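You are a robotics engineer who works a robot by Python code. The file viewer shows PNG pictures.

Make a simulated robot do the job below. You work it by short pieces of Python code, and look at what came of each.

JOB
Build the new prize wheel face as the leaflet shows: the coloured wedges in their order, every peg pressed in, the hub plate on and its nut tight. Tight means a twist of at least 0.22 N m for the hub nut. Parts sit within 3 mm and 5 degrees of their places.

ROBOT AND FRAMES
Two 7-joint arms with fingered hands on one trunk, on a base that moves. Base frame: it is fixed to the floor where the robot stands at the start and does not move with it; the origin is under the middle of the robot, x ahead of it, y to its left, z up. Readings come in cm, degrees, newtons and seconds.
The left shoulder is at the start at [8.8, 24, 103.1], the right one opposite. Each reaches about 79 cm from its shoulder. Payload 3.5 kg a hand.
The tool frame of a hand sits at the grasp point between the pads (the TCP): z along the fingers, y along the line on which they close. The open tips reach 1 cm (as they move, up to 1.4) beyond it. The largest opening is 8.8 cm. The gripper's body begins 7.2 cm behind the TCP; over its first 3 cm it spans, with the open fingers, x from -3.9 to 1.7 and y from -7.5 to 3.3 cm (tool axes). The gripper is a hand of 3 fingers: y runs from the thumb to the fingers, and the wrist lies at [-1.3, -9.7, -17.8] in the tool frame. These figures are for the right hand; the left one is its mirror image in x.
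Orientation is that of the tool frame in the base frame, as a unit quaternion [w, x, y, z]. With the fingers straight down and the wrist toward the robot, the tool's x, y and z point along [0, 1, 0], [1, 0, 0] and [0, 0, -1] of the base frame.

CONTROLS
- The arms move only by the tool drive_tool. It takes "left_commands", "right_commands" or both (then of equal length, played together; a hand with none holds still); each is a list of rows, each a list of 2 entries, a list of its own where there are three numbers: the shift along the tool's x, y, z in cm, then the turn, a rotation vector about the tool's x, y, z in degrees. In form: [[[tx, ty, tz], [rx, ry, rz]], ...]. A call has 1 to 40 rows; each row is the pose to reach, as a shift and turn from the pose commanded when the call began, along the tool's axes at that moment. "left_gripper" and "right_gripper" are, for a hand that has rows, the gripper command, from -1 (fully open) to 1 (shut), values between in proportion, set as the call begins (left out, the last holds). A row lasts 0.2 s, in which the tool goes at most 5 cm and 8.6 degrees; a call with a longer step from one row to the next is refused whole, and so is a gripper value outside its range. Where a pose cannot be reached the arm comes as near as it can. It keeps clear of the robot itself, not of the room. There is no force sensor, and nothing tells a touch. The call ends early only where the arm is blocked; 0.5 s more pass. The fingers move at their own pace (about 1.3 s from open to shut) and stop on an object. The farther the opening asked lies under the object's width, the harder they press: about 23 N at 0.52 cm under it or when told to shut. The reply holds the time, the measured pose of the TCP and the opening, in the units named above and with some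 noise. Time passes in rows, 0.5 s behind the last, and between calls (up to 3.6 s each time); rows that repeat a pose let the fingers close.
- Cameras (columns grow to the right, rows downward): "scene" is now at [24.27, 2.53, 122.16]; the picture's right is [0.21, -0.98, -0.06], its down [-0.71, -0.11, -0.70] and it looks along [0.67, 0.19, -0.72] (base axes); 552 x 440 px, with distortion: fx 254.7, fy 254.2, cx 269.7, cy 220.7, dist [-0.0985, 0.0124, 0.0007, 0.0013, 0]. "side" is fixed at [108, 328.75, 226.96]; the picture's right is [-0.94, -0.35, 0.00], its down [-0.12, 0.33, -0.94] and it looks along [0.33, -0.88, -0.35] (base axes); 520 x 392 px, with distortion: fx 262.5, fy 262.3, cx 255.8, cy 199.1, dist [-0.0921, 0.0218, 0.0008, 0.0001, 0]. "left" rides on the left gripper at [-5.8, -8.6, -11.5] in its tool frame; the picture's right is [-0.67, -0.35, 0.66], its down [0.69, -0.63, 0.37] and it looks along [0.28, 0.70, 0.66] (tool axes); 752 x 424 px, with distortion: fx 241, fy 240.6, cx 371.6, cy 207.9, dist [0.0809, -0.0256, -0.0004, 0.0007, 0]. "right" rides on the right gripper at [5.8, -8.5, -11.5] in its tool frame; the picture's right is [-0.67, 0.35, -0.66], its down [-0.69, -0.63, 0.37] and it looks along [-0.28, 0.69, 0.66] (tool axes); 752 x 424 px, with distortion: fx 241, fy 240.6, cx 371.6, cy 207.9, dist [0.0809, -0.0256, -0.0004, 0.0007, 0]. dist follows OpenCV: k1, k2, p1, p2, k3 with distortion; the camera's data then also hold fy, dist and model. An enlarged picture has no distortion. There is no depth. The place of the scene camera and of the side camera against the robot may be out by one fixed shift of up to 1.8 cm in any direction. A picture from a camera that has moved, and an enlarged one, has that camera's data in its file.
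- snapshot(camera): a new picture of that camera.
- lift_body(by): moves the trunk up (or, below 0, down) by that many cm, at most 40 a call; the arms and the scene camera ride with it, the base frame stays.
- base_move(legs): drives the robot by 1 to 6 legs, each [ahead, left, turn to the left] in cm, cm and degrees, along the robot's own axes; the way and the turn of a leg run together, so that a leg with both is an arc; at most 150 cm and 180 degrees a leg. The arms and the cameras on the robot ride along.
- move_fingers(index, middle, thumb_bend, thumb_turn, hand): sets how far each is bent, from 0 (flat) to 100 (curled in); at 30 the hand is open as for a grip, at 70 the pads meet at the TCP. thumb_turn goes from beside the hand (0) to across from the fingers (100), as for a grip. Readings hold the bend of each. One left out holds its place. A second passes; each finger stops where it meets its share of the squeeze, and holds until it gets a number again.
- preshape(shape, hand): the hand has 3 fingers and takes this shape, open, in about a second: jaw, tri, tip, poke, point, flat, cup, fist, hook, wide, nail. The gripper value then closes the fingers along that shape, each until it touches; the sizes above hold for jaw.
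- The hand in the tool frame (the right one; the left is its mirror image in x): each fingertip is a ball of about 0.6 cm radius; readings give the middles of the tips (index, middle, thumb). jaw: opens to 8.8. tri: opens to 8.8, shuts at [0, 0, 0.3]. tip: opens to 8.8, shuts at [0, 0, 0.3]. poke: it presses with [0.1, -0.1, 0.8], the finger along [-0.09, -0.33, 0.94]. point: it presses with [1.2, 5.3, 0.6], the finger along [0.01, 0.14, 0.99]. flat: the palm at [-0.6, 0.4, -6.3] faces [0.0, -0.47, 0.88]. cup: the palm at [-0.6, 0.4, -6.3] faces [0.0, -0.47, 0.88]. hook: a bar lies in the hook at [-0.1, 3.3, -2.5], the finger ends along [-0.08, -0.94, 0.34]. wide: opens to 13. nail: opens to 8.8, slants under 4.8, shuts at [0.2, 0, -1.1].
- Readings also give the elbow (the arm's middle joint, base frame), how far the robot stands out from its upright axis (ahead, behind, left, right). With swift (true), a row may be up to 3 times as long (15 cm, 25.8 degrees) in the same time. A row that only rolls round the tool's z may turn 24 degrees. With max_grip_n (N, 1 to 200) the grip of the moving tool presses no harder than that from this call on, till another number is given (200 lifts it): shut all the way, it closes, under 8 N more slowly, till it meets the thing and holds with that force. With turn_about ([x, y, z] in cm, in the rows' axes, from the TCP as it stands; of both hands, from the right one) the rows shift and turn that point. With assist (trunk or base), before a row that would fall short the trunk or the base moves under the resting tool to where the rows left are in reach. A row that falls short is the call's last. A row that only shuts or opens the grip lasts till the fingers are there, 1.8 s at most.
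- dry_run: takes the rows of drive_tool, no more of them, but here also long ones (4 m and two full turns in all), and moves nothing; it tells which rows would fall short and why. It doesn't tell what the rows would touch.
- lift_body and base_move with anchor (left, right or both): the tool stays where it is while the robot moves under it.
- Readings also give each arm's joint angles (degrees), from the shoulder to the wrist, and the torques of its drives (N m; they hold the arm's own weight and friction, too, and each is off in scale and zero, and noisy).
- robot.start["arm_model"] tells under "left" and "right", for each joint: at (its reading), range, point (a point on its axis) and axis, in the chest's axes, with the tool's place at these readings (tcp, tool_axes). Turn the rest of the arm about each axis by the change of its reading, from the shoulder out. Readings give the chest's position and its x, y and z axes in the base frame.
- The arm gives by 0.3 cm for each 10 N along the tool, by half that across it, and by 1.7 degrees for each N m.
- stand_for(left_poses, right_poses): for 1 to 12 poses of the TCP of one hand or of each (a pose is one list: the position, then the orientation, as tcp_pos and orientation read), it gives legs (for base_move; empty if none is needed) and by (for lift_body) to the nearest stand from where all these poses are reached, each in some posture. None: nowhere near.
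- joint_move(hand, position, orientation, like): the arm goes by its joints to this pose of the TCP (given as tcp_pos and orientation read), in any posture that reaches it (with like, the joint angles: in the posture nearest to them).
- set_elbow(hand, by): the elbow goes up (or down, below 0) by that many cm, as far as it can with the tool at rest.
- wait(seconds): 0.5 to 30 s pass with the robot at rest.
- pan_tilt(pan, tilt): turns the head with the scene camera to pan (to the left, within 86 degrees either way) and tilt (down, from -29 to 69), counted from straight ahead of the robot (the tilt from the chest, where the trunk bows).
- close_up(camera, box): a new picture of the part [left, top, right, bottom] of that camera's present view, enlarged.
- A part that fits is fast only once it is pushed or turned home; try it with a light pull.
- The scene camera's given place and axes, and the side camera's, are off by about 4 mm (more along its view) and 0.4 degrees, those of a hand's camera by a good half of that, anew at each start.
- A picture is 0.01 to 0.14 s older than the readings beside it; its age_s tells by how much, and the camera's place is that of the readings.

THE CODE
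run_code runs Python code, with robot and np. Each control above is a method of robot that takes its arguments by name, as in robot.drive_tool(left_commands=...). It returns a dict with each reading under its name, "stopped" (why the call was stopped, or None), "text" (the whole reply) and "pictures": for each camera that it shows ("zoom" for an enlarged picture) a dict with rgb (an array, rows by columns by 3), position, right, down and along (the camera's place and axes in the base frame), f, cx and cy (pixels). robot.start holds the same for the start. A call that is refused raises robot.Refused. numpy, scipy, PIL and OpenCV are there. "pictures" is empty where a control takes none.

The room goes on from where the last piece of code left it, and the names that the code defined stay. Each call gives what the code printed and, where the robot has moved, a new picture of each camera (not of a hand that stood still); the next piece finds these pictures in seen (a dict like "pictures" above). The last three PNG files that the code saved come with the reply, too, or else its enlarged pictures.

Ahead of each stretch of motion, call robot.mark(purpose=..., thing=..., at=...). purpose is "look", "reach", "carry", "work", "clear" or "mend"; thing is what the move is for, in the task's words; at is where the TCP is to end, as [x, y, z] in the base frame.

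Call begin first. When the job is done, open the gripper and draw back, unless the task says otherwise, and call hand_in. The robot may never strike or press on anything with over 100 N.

Request:
begin()

```text
The code runs in /workdir/runs/start0.
time_s: 0.0
left_tcp_pos: [38.38, 39.61, 102.72]
left_orientation: [0.0, 0.707, 0.707, -0.001]
left_grip_width: 8.77
left_shape: jaw
left_bend: [30.0, 30.0, 30.0, 97.0]
left_fingertips: [[-0.54, 4.9, 0.16], [0.94, 5.04, 0.29], [0.06, -4.92, 0.08]]
left_joint angles: [-17.5, 88.4, 72.8, 127.4, 130.0, -109.3, 68.7]
left_joint torques: [1.96, 7.37, 4.45, -1.66, -0.19, 0.19, 0.11]
left_elbow: [8.05, 54.24, 105.34]
right_tcp_pos: [40.51, 1.03, 103.13]
right_orientation: [0.001, 0.707, 0.707, -0.002]
right_grip_width: 8.73
right_shape: jaw
right_bend: [30.0, 30.0, 30.0, 97.0]
right_fingertips: [[0.52, 4.93, 0.15], [-0.91, 5.09, 0.28], [-0.06, -5.02, 0.18]]
right_joint angles: [140.1, 47.0, -77.9, 122.7, -123.9, 109.8, -108.9]
right_joint torques: [11.54, 1.83, 5.37, -3.92, -0.25, -0.22, 0.12]
right_elbow: [34.82, -28.65, 124.56]
trunk travel left (down, up): [-12.5, 33.0]
robot x, y, heading: [-0.2, 0.27, 0.1]
stands out: [46.9, 23.8, 61.0, 34.2]
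chest position: [5.93, 0.18, 103.82]
chest axes: [[0.9587, -0.0004, -0.2844], [0.0, 1.0, -0.0015], [0.2844, 0.0014, 0.9587]]
head pan, tilt: [12.6, 29.6]
at 0 s; pictures: scene, right, left, side
```

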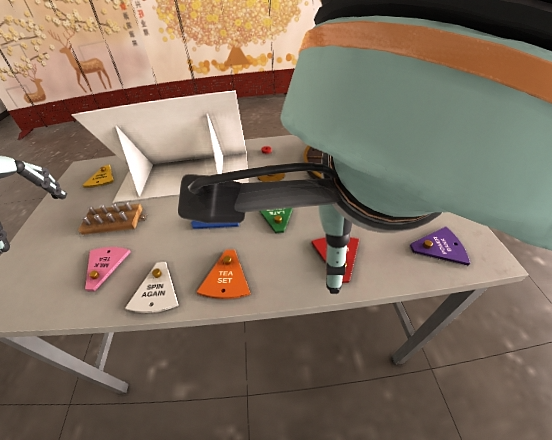

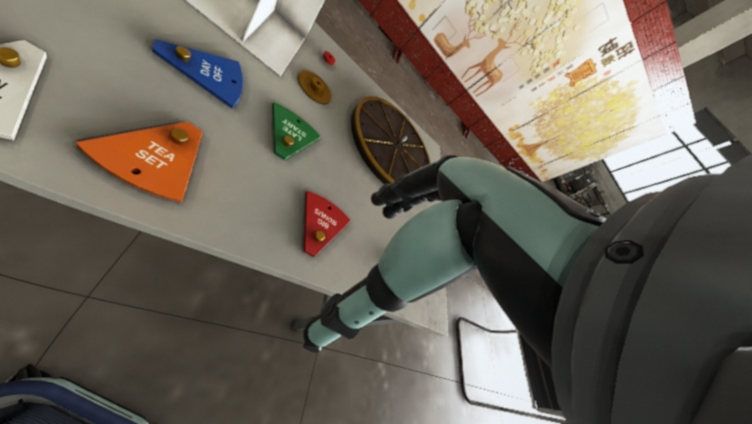

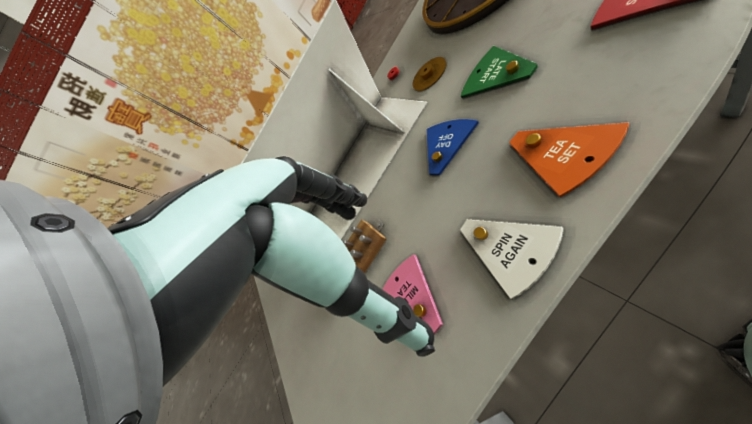

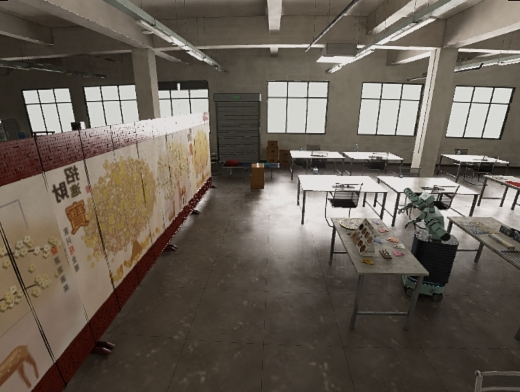

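```python
import cv2, json
from PIL import Image
print(robot.start.keys())
print(robot.start['arm_model'])
for k,v in robot.start['pictures'].items():
    print(k,{a:(b if a!='rgb' else b.shape) for a,b in v.items()})
def save(p,name):
    Image.fromarray(p['rgb']).save(name)
r=robot.close_up(camera='side',box=[325,200,445,290]); save(r['pictures']['zoom'],'a.png')
print(r['text'])
r=robot.close_up(camera='scene',box=[60,80,280,260]); save(r['pictures']['zoom'],'b.png')
r=robot.close_up(camera='right',box=[280,40,460,200]); save(r['pictures']['zoom'],'c.png')
```

```text
dict_keys(['stopped', 'text', 'time_s', 'left_tcp_pos', 'left_orientation', 'left_grip_width', 'left_shape', 'left_bend', 'left_fingertips', 'left_joint angles', 'left_joint torques', 'left_elbow', 'right_tcp_pos', 'right_orientation', 'right_grip_width', 'right_shape', 'right_bend', 'right_fingertips', 'right_joint angles', 'right_joint torques', 'right_elbow', 'trunk travel left (down, up)', 'robot x, y, heading', 'stands out', 'chest position', 'chest axes', 'head pan, tilt', 'pictures', 'arm_model'])
{'left': {'at': [-17.47, 88.39, 72.79, 127.4, 130.02, -109.25, 68.67], 'range': [[-66.0, 170.0], [-23.0, 147.0], [-147.0, 147.0], [2.0, 144.0], [-164.0, 164.0], [-164.0, 164.0], [-172.0, 172.0]], 'point': [[3.64, 17.15, 0.07], [3.04, 23.86, 0.17], [2.16, 32.85, 0.05], [1.7, 54.01, 2.19], [6.99, 51.35, 9.73], [16.65, 40.6, 22.73], [21.08, 40.61, 19.47]], 'axis': [[0.0013, -0.9549, -0.2969], [0.9547, 0.0896, -0.2837], [0.0972, -0.9952, 0.0128], [0.8288, 0.0738, -0.5547], [-0.4968, 0.5532, -0.6687], [-0.8807, -0.3147, -0.3539], [-0.8055, -0.0017, 0.5926]], 'slides': [False, False, False, False, False, False, False], 'tcp': [31.03, 39.37, 8.47], 'tool_axes': [[-0.0005, 1.0, 0.0021], [0.9581, -0.0001, 0.2866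], [0.2866, 0.0022, -0.958]]}, 'right': {'at': [140.14, 47.04, -77.95, 122.66, -123.92, 109.76, -108.94], 'range': [[-66.0, 170.0], [-23.0, 147.0], [-147.0, 147.0], [2.0, 144.0], [-164.0, 164.0], [-164.0, 164.0], [-172.0, 172.0]], 'point': [[3.65, -17.46, 0.02], [4.92, -23.16, 3.38], [9.92, -25.69, 10.47], [22.02, -28.81, 27.69], [22.03, -19.22, 27.91], [18.69, -0.57, 23.54], [23.12, -0.56, 20.28]], 'axis': [[-0.0005, -0.9558, 0.2941], [0.7696, -0.1882, -0.6101], [0.5535, -0.2798, 0.7845], [-0.8191, -0.0125, 0.5735], [-0.172, 0.9592, -0.2246], [-0.0835, 0.2827, -0.9556], [0.8051, 0.002, -0.5932]], 'slides': [False, False, False, False, False, False, False], 'tcp': [33.06, 0.74, 9.27], 'tool_axes': [[-0.0011, 1.0, 0.0019], [0.9582, 0.0005, 0.286], [0.286, 0.0021, -0.9582]]}}
scene {'position': array([ 24.27,   2.53, 122.16]), 'right': array([ 0.2089, -0.9761, -0.0605]), 'down': array([-0.7095, -0.1087, -0.6963]), 'along': array([ 0.673 ,  0.1884, -0.7152]), 'f': 254.7, 'cx': 269.7, 'cy': 220.7, 'fy': 254.2, 'dist': array([-0.0985,  0.0124,  0.0007,  0.0013,  0.    ]), 'model': 'radial', 'age_s': 0.042, 'rgb': (440, 552, 3)}
right {'position': array([ 31.9 ,   6.9 , 114.66]), 'right': array([ 0.3509, -0.6688,  0.6553]), 'down': array([-0.6305, -0.6862, -0.3627]), 'along': array([ 0.6923, -0.2859, -0.6625]), 'f': 241.0, 'cx': 371.6, 'cy': 207.9, 'fy': 240.6, 'dist': array([ 0.0809, -0.0256, -0.0004,  0.0007,  0.    ]), 'model': 'radial', 'age_s': 0.023, 'rgb': (424, 752, 3)}
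left {'position': array([ 29.91,  33.88, 114.29]), 'right': array([-0.3505, -0.6696, -0.6549]), 'down': array([-0.6282,  0.6867, -0.3658]), 'along': array([ 0.6946,  0.2832, -0.6613]), 'f': 241.0, 'cx': 371.6, 'cy': 207.9, 'fy': 240.6, 'dist': array([ 0.0809, -0.0256, -0.0004,  0.0007,  0.    ]), 'model': 'radial', 'age_s': 0.045, 'rgb': (424, 752, 3)}
side {'position': array([108.  , 328.75, 226.96]), 'right': array([-0.9363, -0.3513,  0.    ]), 'down': array([-0.1235,  0.3292, -0.9361]), 'along': array([ 0.3288, -0.8765, -0.3516]), 'f': 262.5, 'cx': 255.8, 'cy': 199.1, 'fy': 262.3, 'dist': array([-0.0921,  0.0218,  0.0008,  0.0001,  0.    ]), 'model': 'radial', 'age_s': 0.023, 'rgb': (392, 520, 3)}
3.99 times; it has an f, cx and cy of its own
at 0 s; pictures: a.png, b.png, c.png
```

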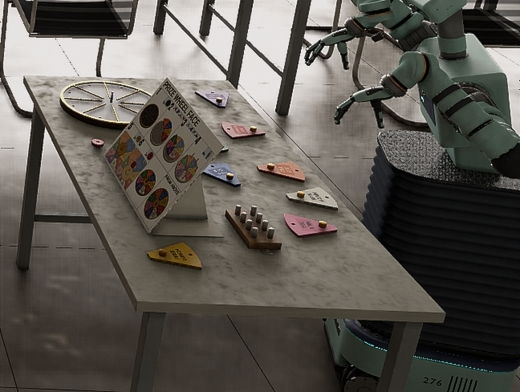

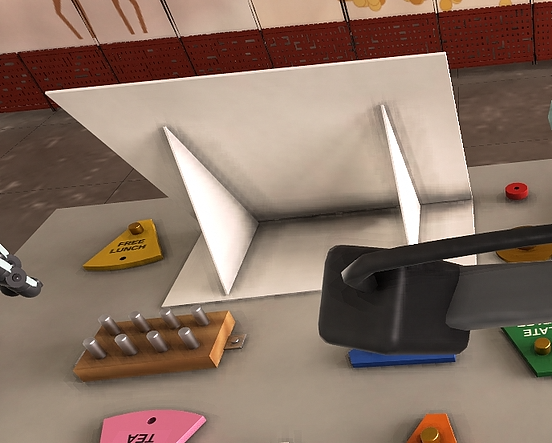

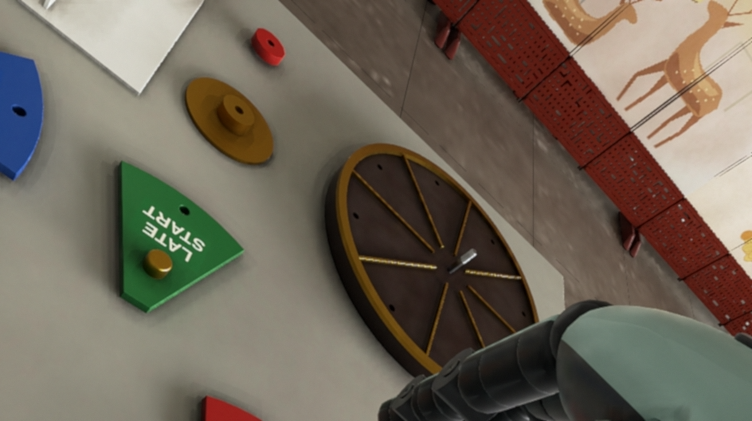

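```python
r=robot.close_up(camera='side',box=[342,212,392,260]); save(r['pictures']['zoom'],'a.png')
print(r['text'])
z=r['pictures']['zoom']; print({a:(b if a!='rgb' else b.shape) for a,b in z.items()})
r=robot.close_up(camera='side',box=[325,205,411,270]); save(r['pictures']['zoom'],'b.png')
print(r['text'])
Image.fromarray(r['pictures']['zoom']['rgb']).resize((1560,1176),Image.LANCZOS).save('c.png')
```

```text
7.89 times; it has an f, cx and cy of its own
{'position': array([108.  , 328.75, 226.96]), 'right': array([-0.9363, -0.3513,  0.    ]), 'down': array([-0.1235,  0.3292, -0.9361]), 'along': array([ 0.3288, -0.8765, -0.3516]), 'f': 2071.3, 'cx': -636.5, 'cy': -103.0, 'age_s': 0.023, 'rgb': (392, 520, 3)}
5.68 times; it has an f, cx and cy of its own
at 0 s; pictures: a.png, b.png, c.png
```

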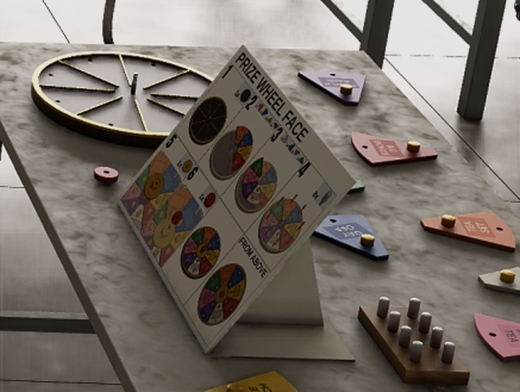

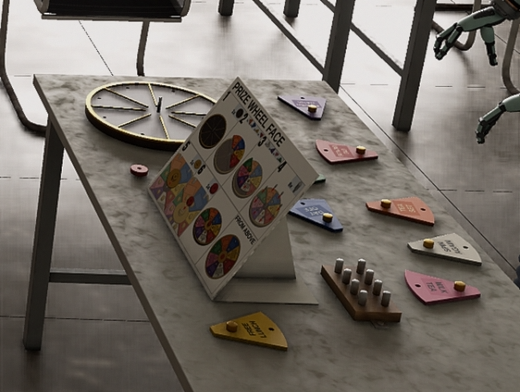

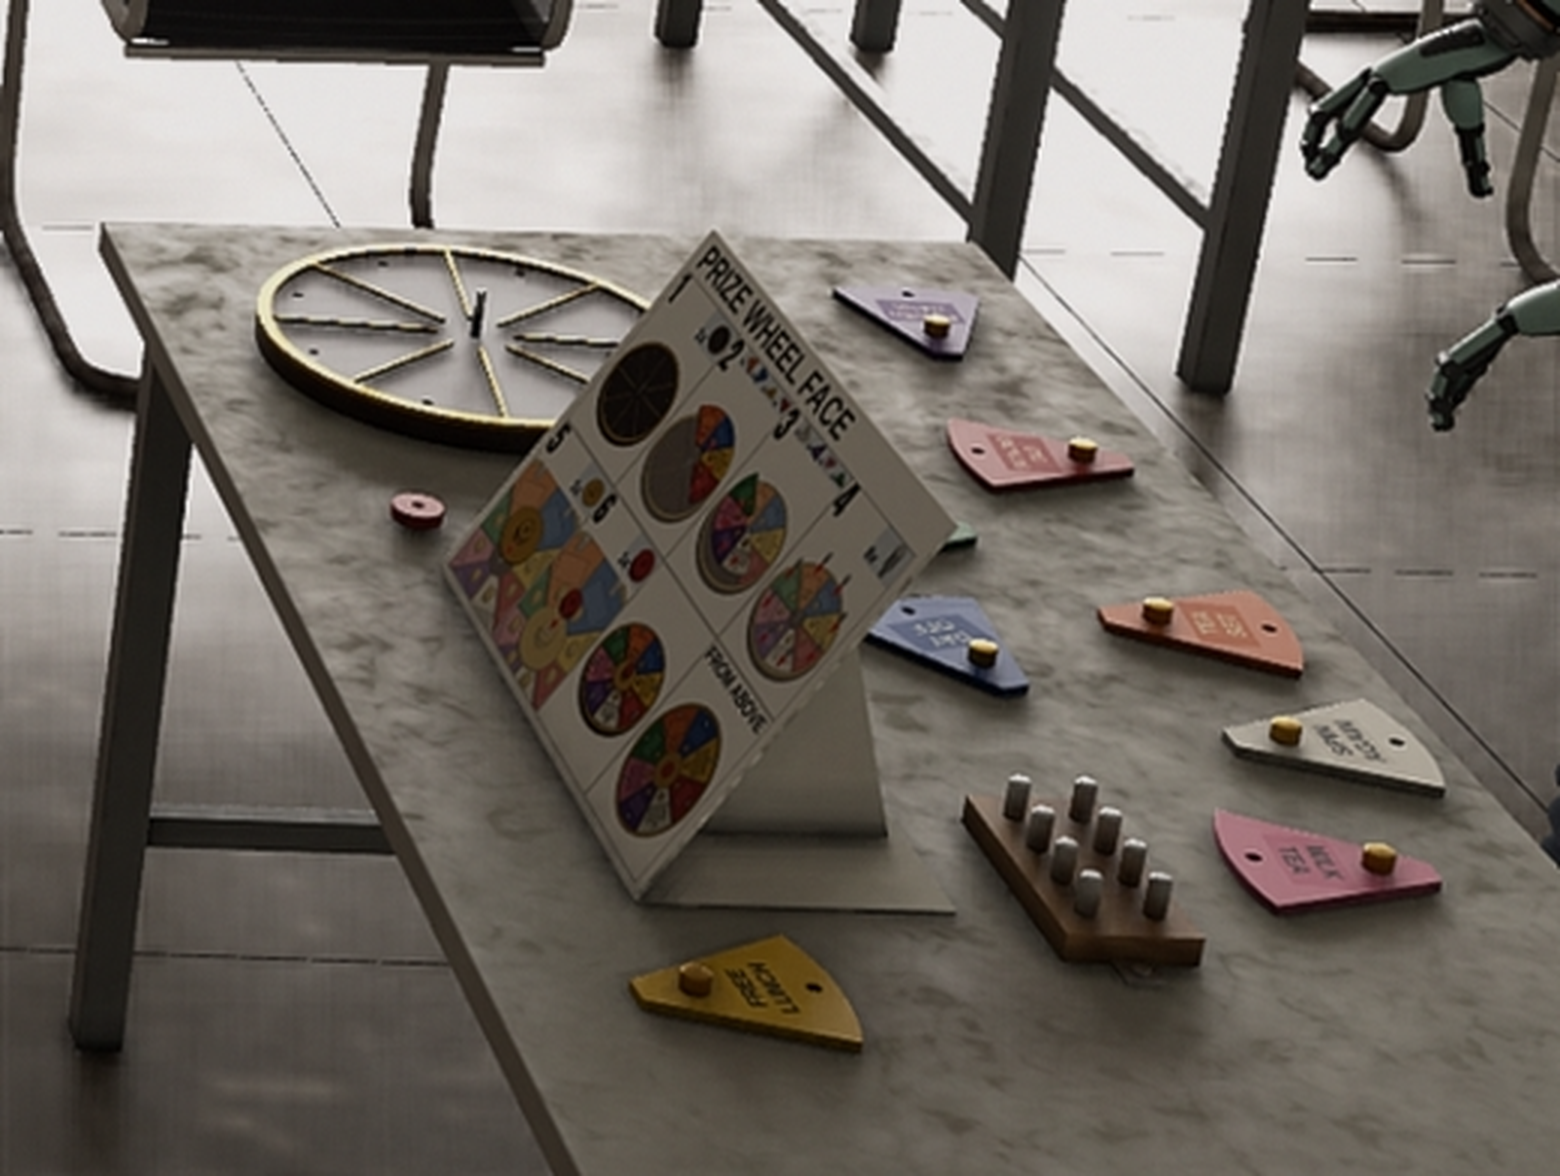

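```python
acc=[]
for i in range(8):
    r=robot.close_up(camera='side',box=[342,212,392,260]); acc.append(r['pictures']['zoom']['rgb'].astype(float))
print([np.abs(a-acc[0]).mean() for a in acc])
m=np.mean(acc,0)
src=np.float32([[243,43],[356,180],[209,355],[118,203]])
W,H=1400,1000
dst=np.float32([[0,0],[W,0],[W,H],[0,H]])
M=cv2.getPerspectiveTransform(src,dst)
o=cv2.warpPerspective(m,M,(W,H),flags=cv2.INTER_CUBIC)
o=np.clip(o*1.7,0,255).astype(np.uint8)
Image.fromarray(o).save('a.png')
```

```text
[np.float64(0.0), np.float64(0.796332090528519), np.float64(0.7957744636316065), np.float64(0.7980801936159079), np.float64(0.7978332679225536), np.float64(0.7976026949241235), np.float64(0.7966444270015699), np.float64(0.7987457482993198)]
at 0 s; pictures: a.png
```

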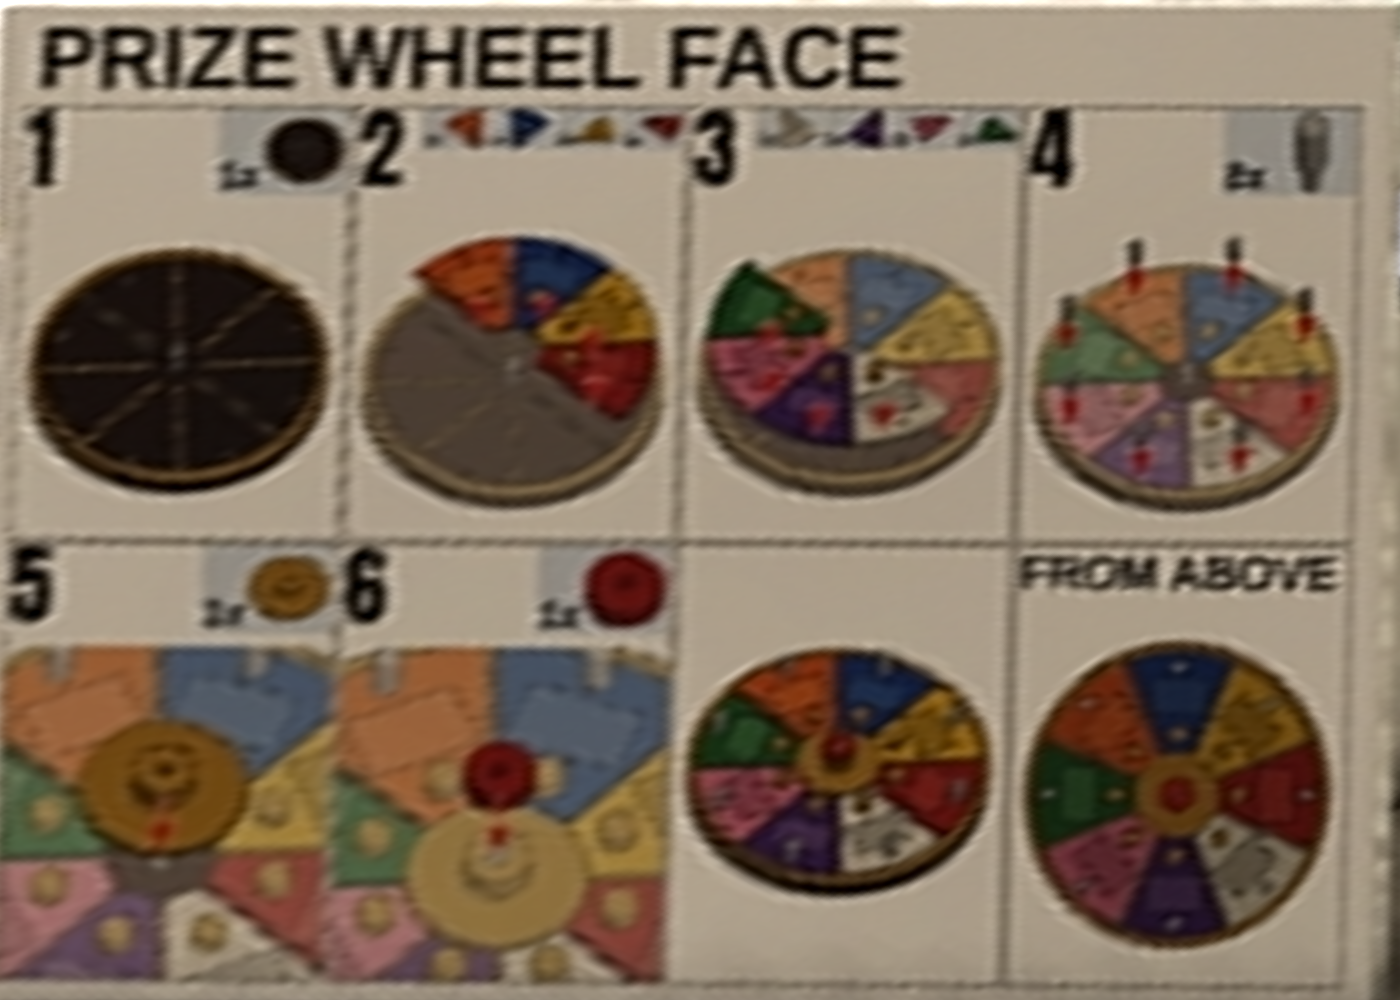

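```python
from scipy.spatial.transform import Rotation as Rot
from scipy.optimize import least_squares
np.set_printoptions(precision=2,suppress=True,linewidth=160)
def camR(p):
    R=np.array([p['right'],p['down'],p['along']],float)
    u,s,vt=np.linalg.svd(R); return u@vt
def Kof(p): return np.array([[p['f'],0,p['cx']],[0,p.get('fy',p['f']),p['cy']],[0,0,1.]])
def Dof(p): return np.array(p.get('dist',np.zeros(5)),float)
def ray(p,uv):
    uv=np.array(uv,float).reshape(-1,1,2)
    n=cv2.undistortPointsIter(uv,Kof(p),Dof(p),None,None,(3,50,1e-9)).reshape(-1,2)
    d=np.c_[n,np.ones(len(n))]@camR(p)
    return d/np.linalg.norm(d,axis=1)[:,None]
def onz(p,uv,z):
    d=ray(p,uv); o=np.array(p['position'],float)
    P=o+d*((z-o[2])/d[:,2])[:,None]
    return P[0] if len(P)==1 else P
def proj(p,P):
    P=np.array(P,float).reshape(-1,3)
    c=(P-p['position'])@camR(p).T
    uv,_=cv2.projectPoints(c,np.zeros(3),np.zeros(3),Kof(p),Dof(p))
    uv=uv.reshape(-1,2)
    return uv[0] if len(uv)==1 else uv
def tri(obs):
    A=np.zeros((3,3));b=np.zeros(3)
    for p,uv in obs:
        d=ray(p,uv)[0];Q=np.eye(3)-np.outer(d,d);A+=Q;b+=Q@p['position']
    X=np.linalg.solve(A,b)
    return X,[np.round(proj(p,X)-uv,1) for p,uv in obs]
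def zoom(cam,box,n=1):
    acc=[]
    for i in range(n):
        z=robot.close_up(camera=cam,box=[int(v) for v in box])['pictures']['zoom']; acc.append(z['rgb'].astype(float))
    z=dict(z); z['rgb']=np.mean(acc,0).round().astype(np.uint8); return z
def snap(cam):
    return robot.snapshot(camera=cam)['pictures'][cam]
def zoomat(cam,P,half,n=1,p=None):
    p=p or snap(cam); u,v=proj(p,P); H,W=p['rgb'].shape[:2]
    hw=half; hh=half*H/W
    u=np.clip(u,hw,W-hw); v=np.clip(v,hh,H-hh)
    return zoom(cam,[u-hw,v-hh,u+hw,v+hh],n)
def ortho(p,x0,x1,y0,y1,z,s=10):
    # top view: up = +x, left = +y
    xs=np.arange(x1,x0,-1/s); ys=np.arange(y1,y0,-1/s)
    Y,X=np.meshgrid(ys,xs)
    P=np.stack([X,Y,np.full_like(X,z)],-1).reshape(-1,3)
    c=(P-p['position'])@camR(p).T
    x=c[:,0]/c[:,2];y=c[:,1]/c[:,2];r2=x*x+y*y
    k1,k2,p1,p2,k3=Dof(p)
    f=1+k1*r2+k2*r2*r2
    xd=x*f+2*p1*x*y+p2*(r2+2*x*x); yd=y*f+p1*(r2+2*y*y)+2*p2*x*y
    K=Kof(p); u=K[0,0]*xd+K[0,2]; v=K[1,1]*yd+K[1,2]
    bad=(c[:,2]<0.5)|(r2>3.6); u[bad]=-10; v[bad]=-10
    return cv2.remap(p['rgb'],u.reshape(X.shape).astype(np.float32),v.reshape(X.shape).astype(np.float32),cv2.INTER_CUBIC)
S0=robot.start['pictures']
print('orange hole',tri([(S0['scene'],(223,285)),(S0['right'],(136,171)),(S0['left'],(590,158))]))
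print('orange knob',tri([(S0['scene'],(227,259)),(S0['right'],(179,133)),(S0['left'],(533,137))]))
print('white hole',tri([(S0['scene'],(151,304)),(S0['left'],(532,261))]))
print('nut',tri([(S0['scene'],(266,149)),(S0['right'],(329,57)),(S0['left'],(393,73))]))
print('blue hole',tri([(S0['right'],(234,81)),(S0['left'],(449,126))]))
z1=zoom('right',[340,85,450,200],4); save(z1,'a.png')
z2=zoom('scene',[70,185,160,255],4); save(z2,'b.png')
z3=zoom('left',[375,45,465,105],4); save(z3,'c.png')
```

```text
orange hole (array([46.45, 20.04, 77.52]), [array([-2.3,  3.1]), array([ 6.6, -1.7]), array([ 0.2, -1.2])])
orange knob (array([53.14, 21.28, 78.36]), [array([-2.2, -1.2]), array([4.8, 1.9]), array([2.3, 1.6])])
white hole (array([40.97, 33.84, 75.81]), [array([ 0. , -0.1]), array([0.1, 0.1])])
nut (array([100.32,  23.24,  77.55]), [array([-1. , -1.1]), array([1.3, 0.5]), array([1.5, 1.3])])
blue hole (array([68.57, 26.12, 77.56]), [array([ 1.1, -1.4]), array([1.2, 1. ])])
at 0 s; pictures: a.png, b.png, c.png
```

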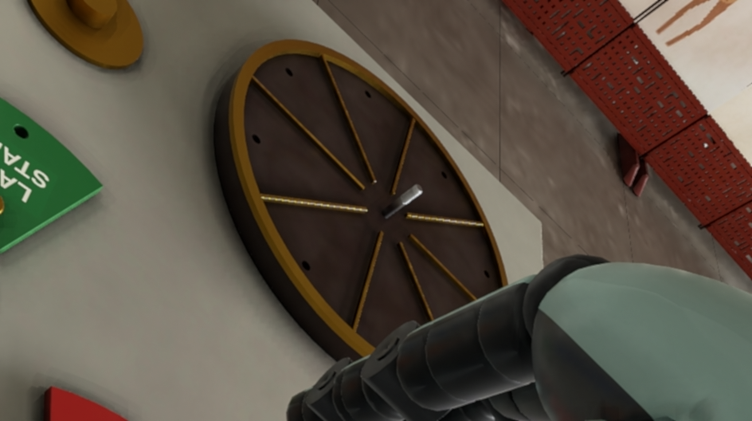

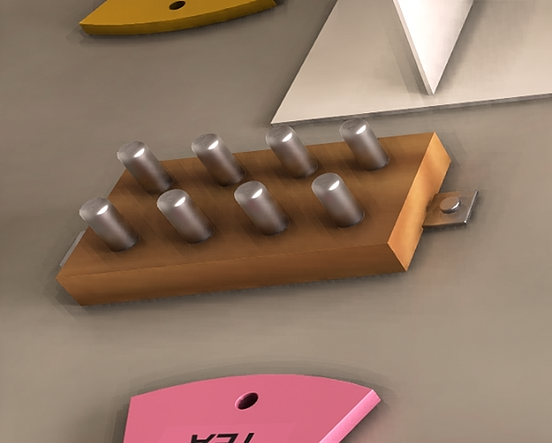

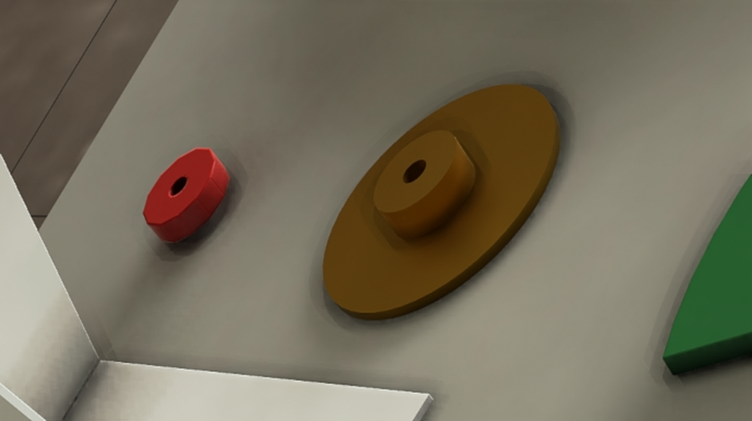

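```python
def grid(img,x0,x1,y0,y1,s,step=10):
    img=img.copy()
    for x in np.arange(np.ceil(x0/step)*step,x1,step):
        v=int(round((x1-x)*s)); cv2.line(img,(0,v),(img.shape[1],v),(0,255,255),1); cv2.putText(img,'%g'%x,(2,v-2),0,0.45,(255,255,0),1)
    for y in np.arange(np.ceil(y0/step)*step,y1,step):
        u=int(round((y1-y)*s)); cv2.line(img,(u,0),(u,img.shape[0]),(0,255,255),1); cv2.putText(img,'%g'%y,(u+2,12),0,0.45,(255,255,0),1)
    return img
B=(25,125,-60,90)
for n,c in zip('abc',['scene','right','left']):
    Image.fromarray(grid(ortho(S0[c],*B,76.6,8),*B,8)).save(n+'.png')
```

```text
at 0 s; pictures: a.png, b.png, c.png
```

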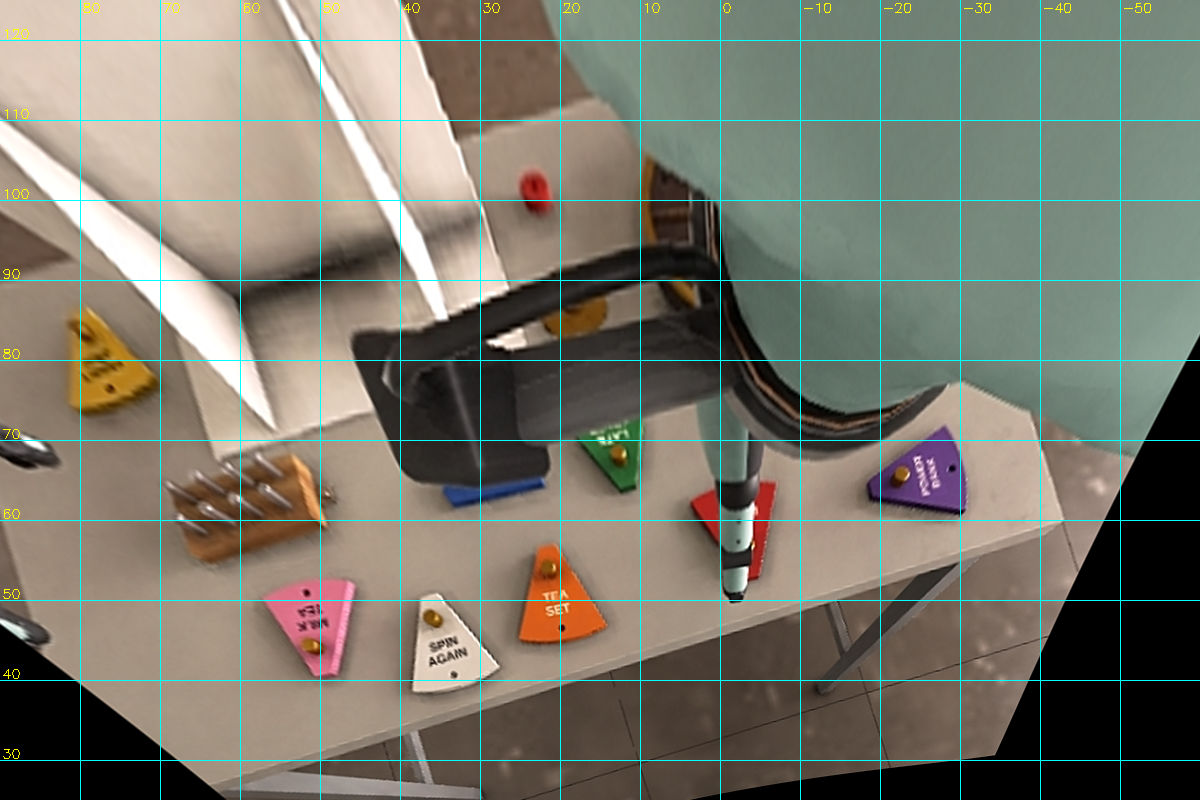

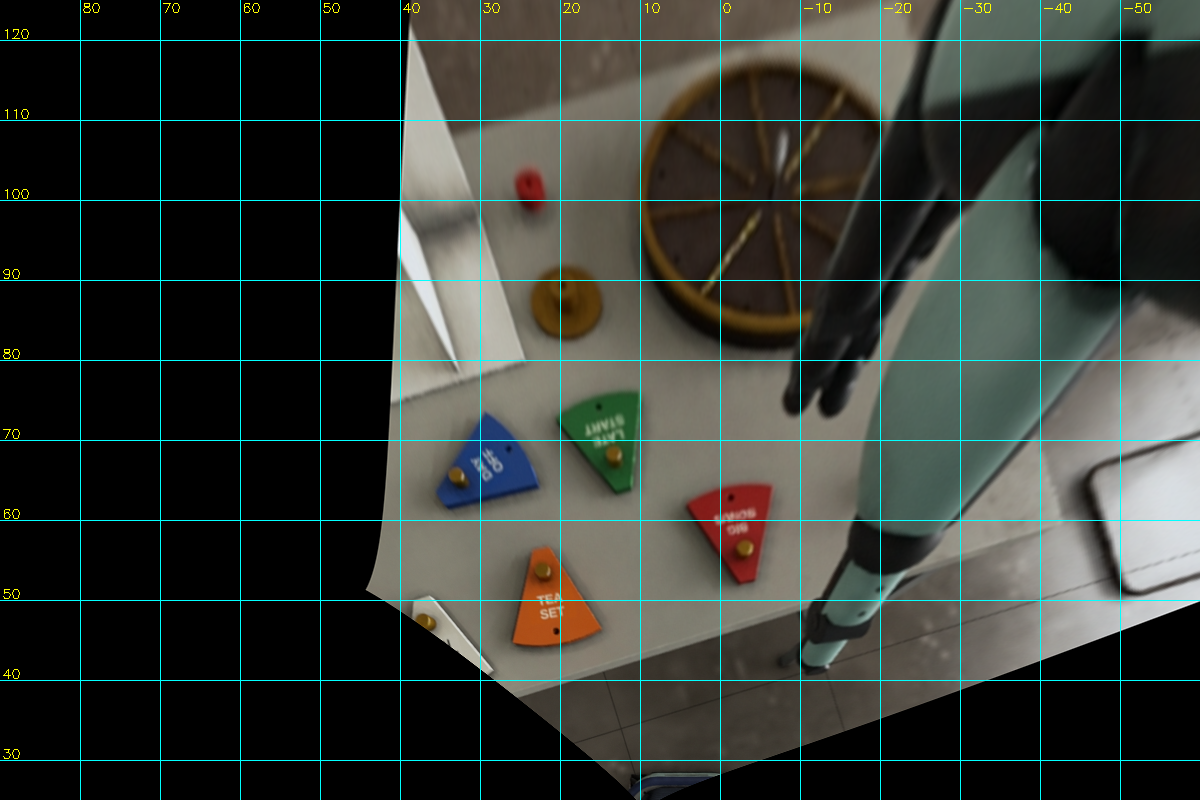

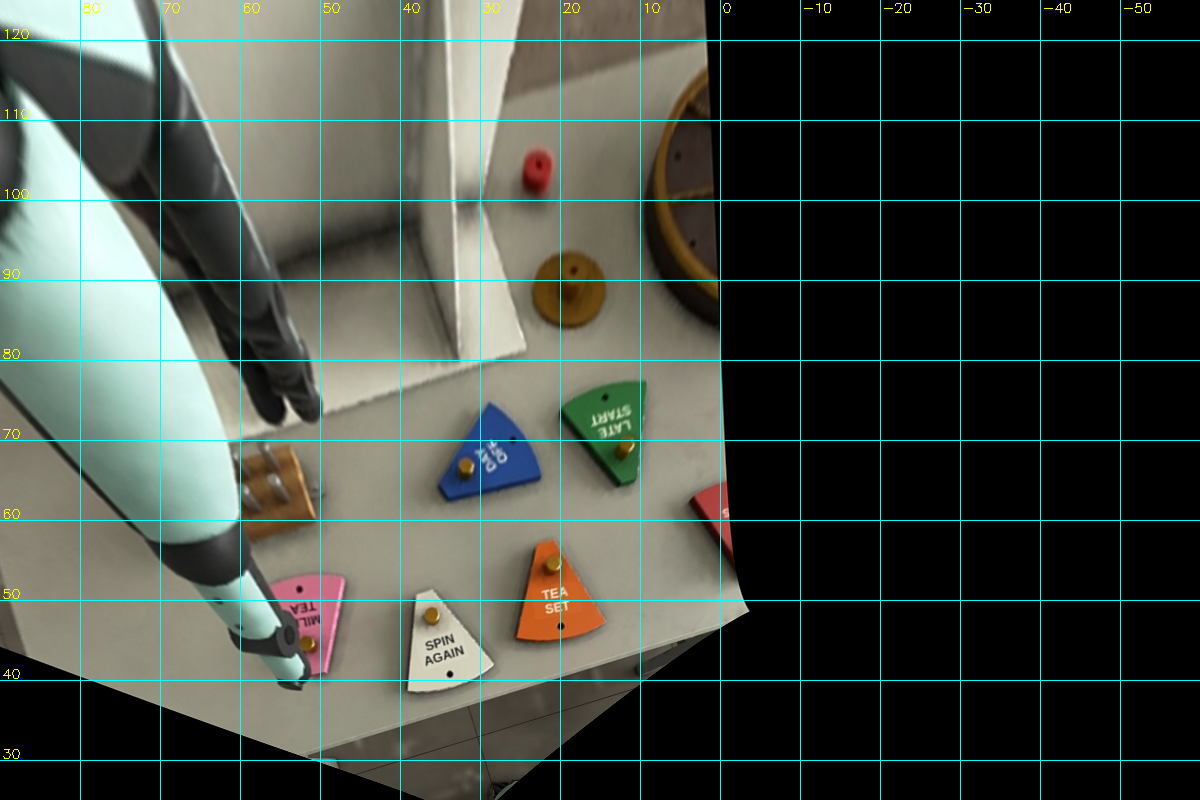

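```python
import time
z=zoom('side',[320,170,490,330],2); Image.fromarray(np.clip(z['rgb']*1.5,0,255).astype(np.uint8)).resize((1300,980),Image.LANCZOS).save('a.png'); ZS=z
z=zoom('side',[330,210,380,245],4); Image.fromarray(np.clip(z['rgb']*1.2,0,255).astype(np.uint8)).resize((1300,980),Image.LANCZOS).save('b.png')
def Rdown(yaw):  # tool y (thumb -> fingers) points along yaw, z down
    a=np.radians(yaw); y=np.array([np.cos(a),np.sin(a),0]); z=np.array([0,0,-1.]); return np.c_[np.cross(y,z),y,z]
def quat(R):
    q=Rot.from_matrix(R).as_quat(); return [float(q[3]),*map(float,q[:3])]
def Rq(q): return Rot.from_quat([q[1],q[2],q[3],q[0]]).as_matrix()
def pose(P,yaw): return [*map(float,P),*quat(Rdown(yaw))]
for P,yaw in [((96,-5,81),18),((109,-1,81),18),((83,78,78),18),((100,23,77),18)]:
    for h in ['left','right']:
        try: r=robot.stand_for(**{h+'_poses':[pose(P,yaw)]}); print(h,P,r['text'])
        except Exception as e: print(e)
```

```text
left (96, -5, 81) legs: [[30.0, -15.0, 0.0]]
by: -10.0
right (96, -5, 81) legs: [[22.5, 0.0, 0.0], [0.0, 0.0, 15.0]]
by: -10.0
left (109, -1, 81) legs: [[30.0, 0.0, 0.0], [0.0, 0.0, -60.0]]
by: 0.0
right (109, -1, 81) legs: [[30.0, 0.0, 0.0], [0.0, 0.0, 60.0]]
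by: 0.0
left (83, 78, 78) legs: [[22.5, 30.0, 0.0]]
by: 0.0
right (83, 78, 78) legs: [[15.0, 45.0, 0.0], [0.0, 0.0, 60.0]]
by: 0.0
left (100, 23, 77) legs: [[30.0, 0.0, 0.0], [0.0, 0.0, -15.0]]
by: 0.0
right (100, 23, 77) legs: [[22.5, 7.5, 0.0], [0.0, 0.0, 30.0]]
by: -10.0
at 0 s; pictures: scene, side, a.png, b.png
```

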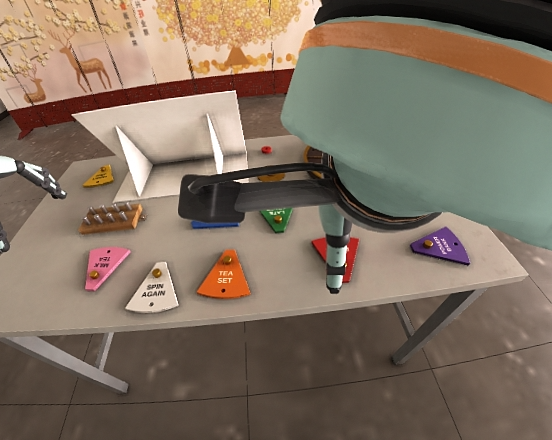

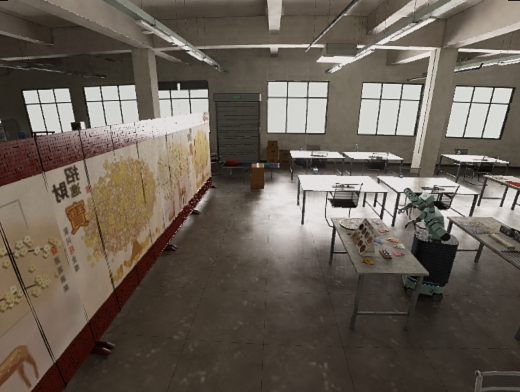

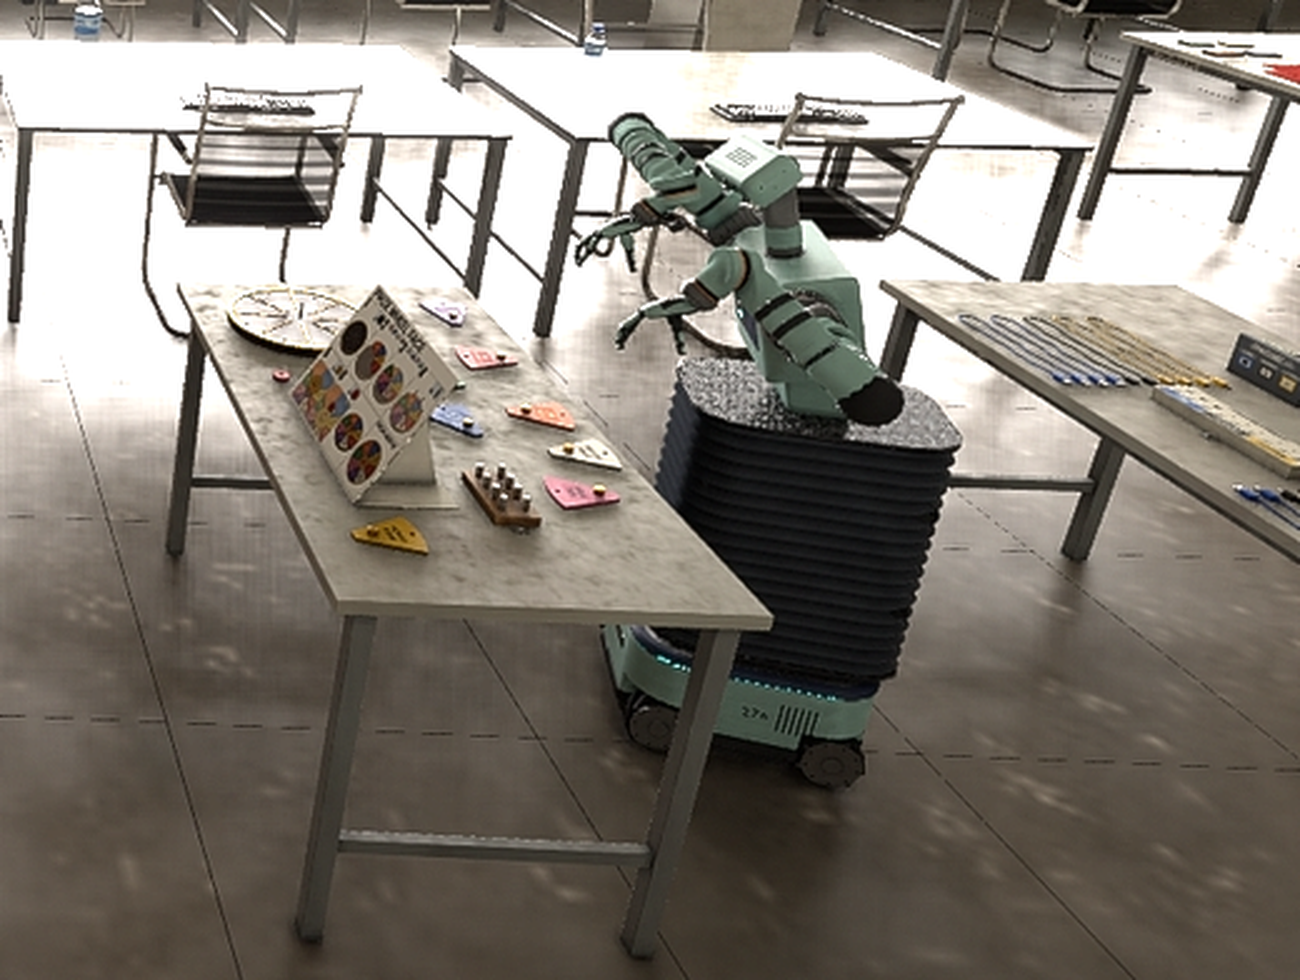

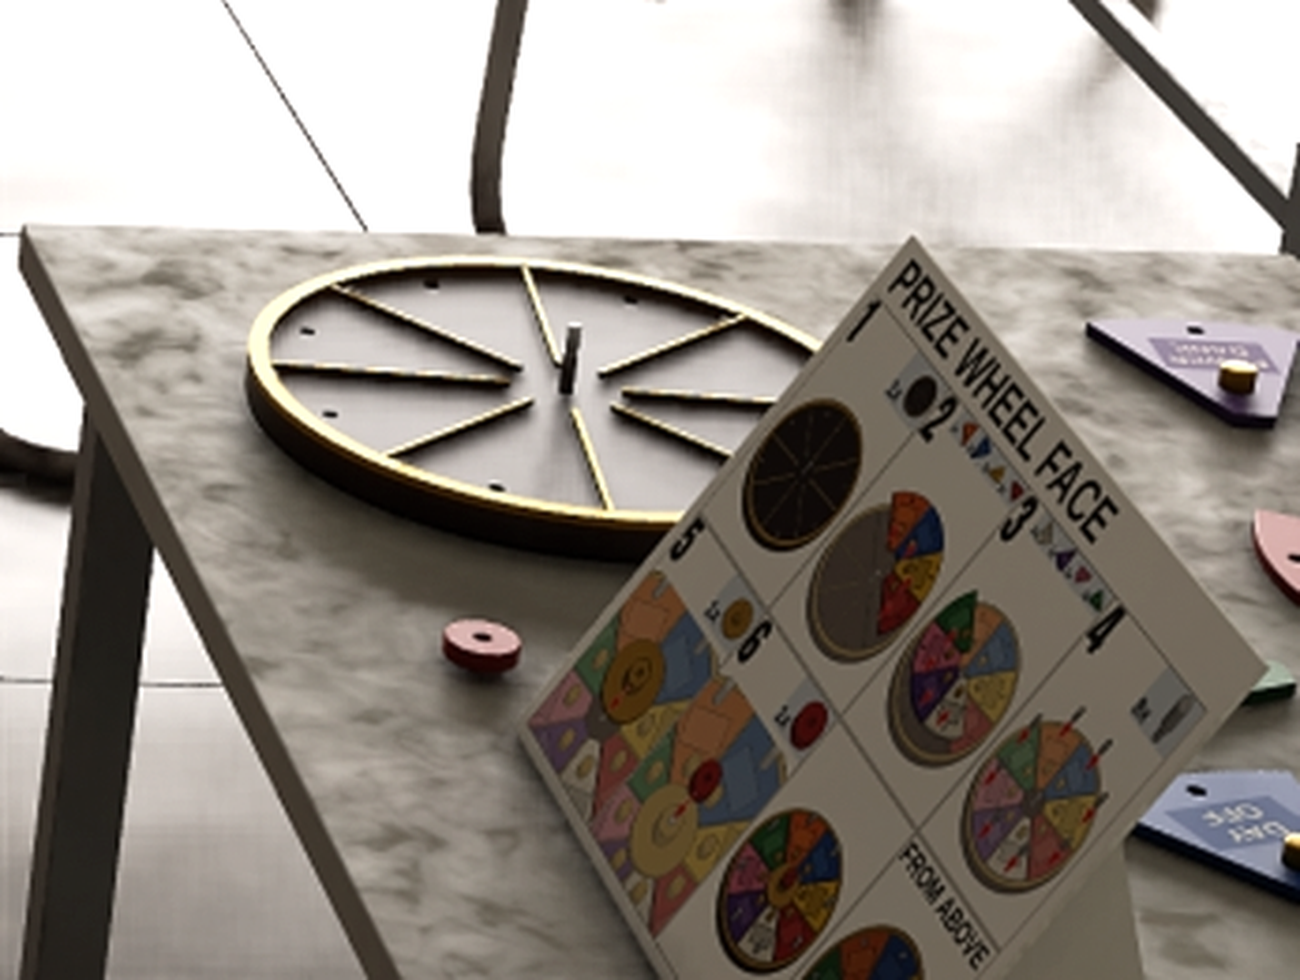

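```python
def ony(p,uv,y):
    d=ray(p,uv)[0]; o=np.array(p['position'],float); return o+d*((y-o[1])/d[1])
for uv in [(730,425),(920,452),(683,400),(958,440),(700,358),(900,392)]:
    print(uv,[onz(ZS,np.array(uv)/2.5,z) for z in (62,66,70)])
print('table',[onz(ZS,np.array(uv)/2.5,75.8) for uv in [(335,598),(772,614),(178,284),(466,287)]])
print('table near-front corner underside', ony(ZS,np.array((772,630))/2.5,onz(ZS,np.array((772,614))/2.5,75.8)[1]))
print('legs',[onz(ZS,np.array(uv)/2.5,0) for uv in [(308,940),(636,955),(175,555),(830,788),(650,752)]])
for P,yaw in [((102,-3,81),18),((106,-2,81),18),((109,-1,81),18),((115,0,81),18),((120,0,81),18),((125,0,81),18)]:
    for h in ['right']:
        try: r=robot.stand_for(**{h+'_poses':[pose(P,yaw)]}); print(h,P,r['text'].replace('\n',' '))
        except Exception as e: print(e)
r=robot.stand_for(right_poses=[pose((109,-1,81),18),pose((96,8,81),18),pose((96,-18,81),18),pose((83,-5,81),18)]); print(r['text'])
r=robot.stand_for(right_poses=[pose((109,-1,81),18),pose((96,8,81),18),pose((96,-18,81),18),pose((83,-5,81),18),pose((62,58,81),70)]); print(r['text'])
r=robot.stand_for(left_poses=[pose((109,-1,81),0),pose((96,8,81),0),pose((96,-18,81),0),pose((83,-5,81),0),pose((62,58,81),70)]); print(r['text'])
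```

```text
(730, 425) [array([  6.94, -13.26,  62.  ]), array([ 9.39, -4.96, 66.  ]), array([11.84,  3.33, 70.  ])]
(920, 452) [array([-28.18, -14.41,  62.  ]), array([-24.88,  -6.09,  66.  ]), array([-21.58,   2.23,  70.  ])]
(683, 400) [array([ 14.34, -22.35,  62.  ]), array([ 16.62, -13.84,  66.  ]), array([18.89, -5.33, 70.  ])]
(958, 440) [array([-37.51, -23.16,  62.  ]), array([-33.98, -14.62,  66.  ]), array([-30.45,  -6.09,  70.  ])]
(700, 358) [array([  6.45, -47.08,  62.  ]), array([  8.91, -37.97,  66.  ]), array([ 11.37, -28.85,  70.  ])]
(900, 392) [array([-32.8 , -44.01,  62.  ]), array([-29.39, -34.97,  66.  ]), array([-25.98, -25.93,  70.  ])]
table [array([ 89.34, 103.14,  75.8 ]), array([22.83, 82.69, 75.8 ]), array([125.72, -15.35,  75.8 ]), array([ 60.23, -38.07,  75.8 ])]
table near-front corner underside [22.21 82.69 72.83]
legs [array([ 84.13, 100.24,   0.  ]), array([28.27, 82.77,  0.  ]), array([118.94, -14.67,  -0.  ]), array([-16.56,  22.02,   0.  ]), array([16.53, 23.27,  0.  ])]
right (102, -3, 81) legs: [[30.0, 7.5, 0.0], [0.0, 0.0, 15.0]] by: 0.0
right (106, -2, 81) legs: [[30.0, 0.0, 0.0], [0.0, 0.0, 30.0]] by: 0.0
right (109, -1, 81) legs: [[30.0, 0.0, 0.0], [0.0, 0.0, 60.0]] by: 0.0
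right (115, 0, 81) legs: [[37.5, -22.5, 0.0], [0.0, 0.0, 90.0]] by: 0.0
right (120, 0, 81) legs: [[120.0, 30.0, 0.0]] by: -10.0
right (125, 0, 81) legs: [[120.0, 30.0, 0.0]] by: -10.0
legs: [[30.0, 7.5, 0.0], [0.0, 0.0, 30.0]]
by: 0.0
legs: [[22.5, 0.0, 0.0], [0.0, 0.0, 60.0]]
by: -10.0
legs: [[30.0, -7.5, 0.0], [0.0, 0.0, -30.0]]
by: 0.0
at 0 s; pictures: scene, side
```

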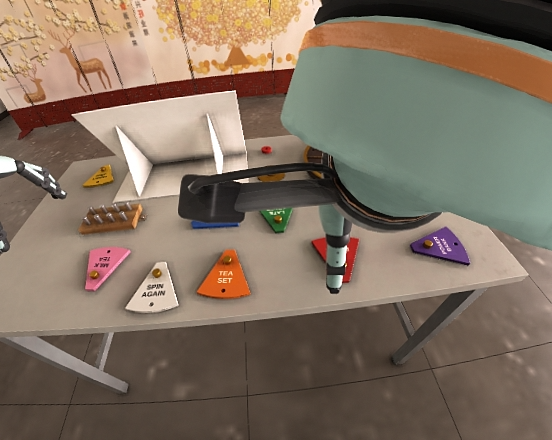

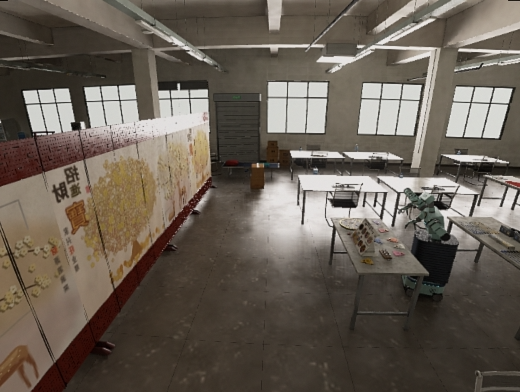

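```python
TA=np.radians(18.0)
def uv_(P): P=np.array(P,float); return np.array([np.cos(TA)*P[0]+np.sin(TA)*P[1],-np.sin(TA)*P[0]+np.cos(TA)*P[1],*P[2:]])
def xy_(U): U=np.array(U,float); return np.array([np.cos(TA)*U[0]-np.sin(TA)*U[1],np.sin(TA)*U[0]+np.cos(TA)*U[1],*U[2:]])
zs=zoom('side',[342,212,392,260]); zc=zoom('scene',[60,80,280,260])
for nm,a,b in [('top right',(243,43),(445,52)),('top left',(356,180),(46,91)),('foot front left',(355,360),(163,305)),('bottom right',(118,203),(471,200))]:
    X,e=tri([(zs,a),(zc,b)]); print(nm,X,uv_(X),e)
r=robot.dry_run(right_commands=[[[0,0,10],[0,0,0]],[[0,40,10],[0,0,0]]]); print(r.keys()); print(r['text'])
r=robot.dry_run(right_commands=[[[0,0,10],[0,0,0]],[[0,10,10],[0,0,0]]]); print(r['text'])
Z0={}
Z0['Ro']=zoom('right',[70,110,215,210],4); Z0['Lo']=zoom('left',[500,110,640,200],4)
save(Z0['Ro'],'a.png'); save(Z0['Lo'],'b.png')
Z0['So']=zoom('scene',[180,235,272,308],4); save(Z0['So'],'c.png')
```

```text
top right [ 84.88  25.67 101.34] [ 88.66  -1.81 101.34] [array([-1.5, -4.3]), array([-2.1,  6.3])]
top left [ 72.54  66.04 101.4 ] [ 89.39  40.4  101.4 ] [array([-3.3, -3.6]), array([-2.7,  4.8])]
foot front left [68.65 64.94 74.94] [85.36 40.55 74.94] [array([-4.3, -3.2]), array([-3.1,  3.8])]
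bottom right [98.94 30.43 74.74] [103.5   -1.63  74.74] [array([-2.6, -4.5]), array([-2.1,  4.4])]
dict_keys(['stopped', 'text', 'right hand would fall short', 'right fingertips at the last pose, as now bent (base frame)', 'pictures'])
right hand would fall short: row 2 (row 2: the arm is stretched; short by 4.9 cm and 0.0 degrees; no clear posture reaches the last pose from here; it does with the base 10.0 cm ahead and 0.0 to the left; with assist the robot looks for a place from which the rows are in reach)
right fingertips at the last pose, as now bent (base frame): [[85.3, 1.5, 93.0], [85.4, 0.1, 92.9], [75.4, 1.0, 93.1]]
every row is in reach
right fingertips at the last pose, as now bent (base frame): [[55.3, 1.4, 93.0], [55.4, 0.0, 92.9], [45.4, 0.9, 93.1]]
at 0 s; pictures: scene, side, a.png, b.png, c.png
```

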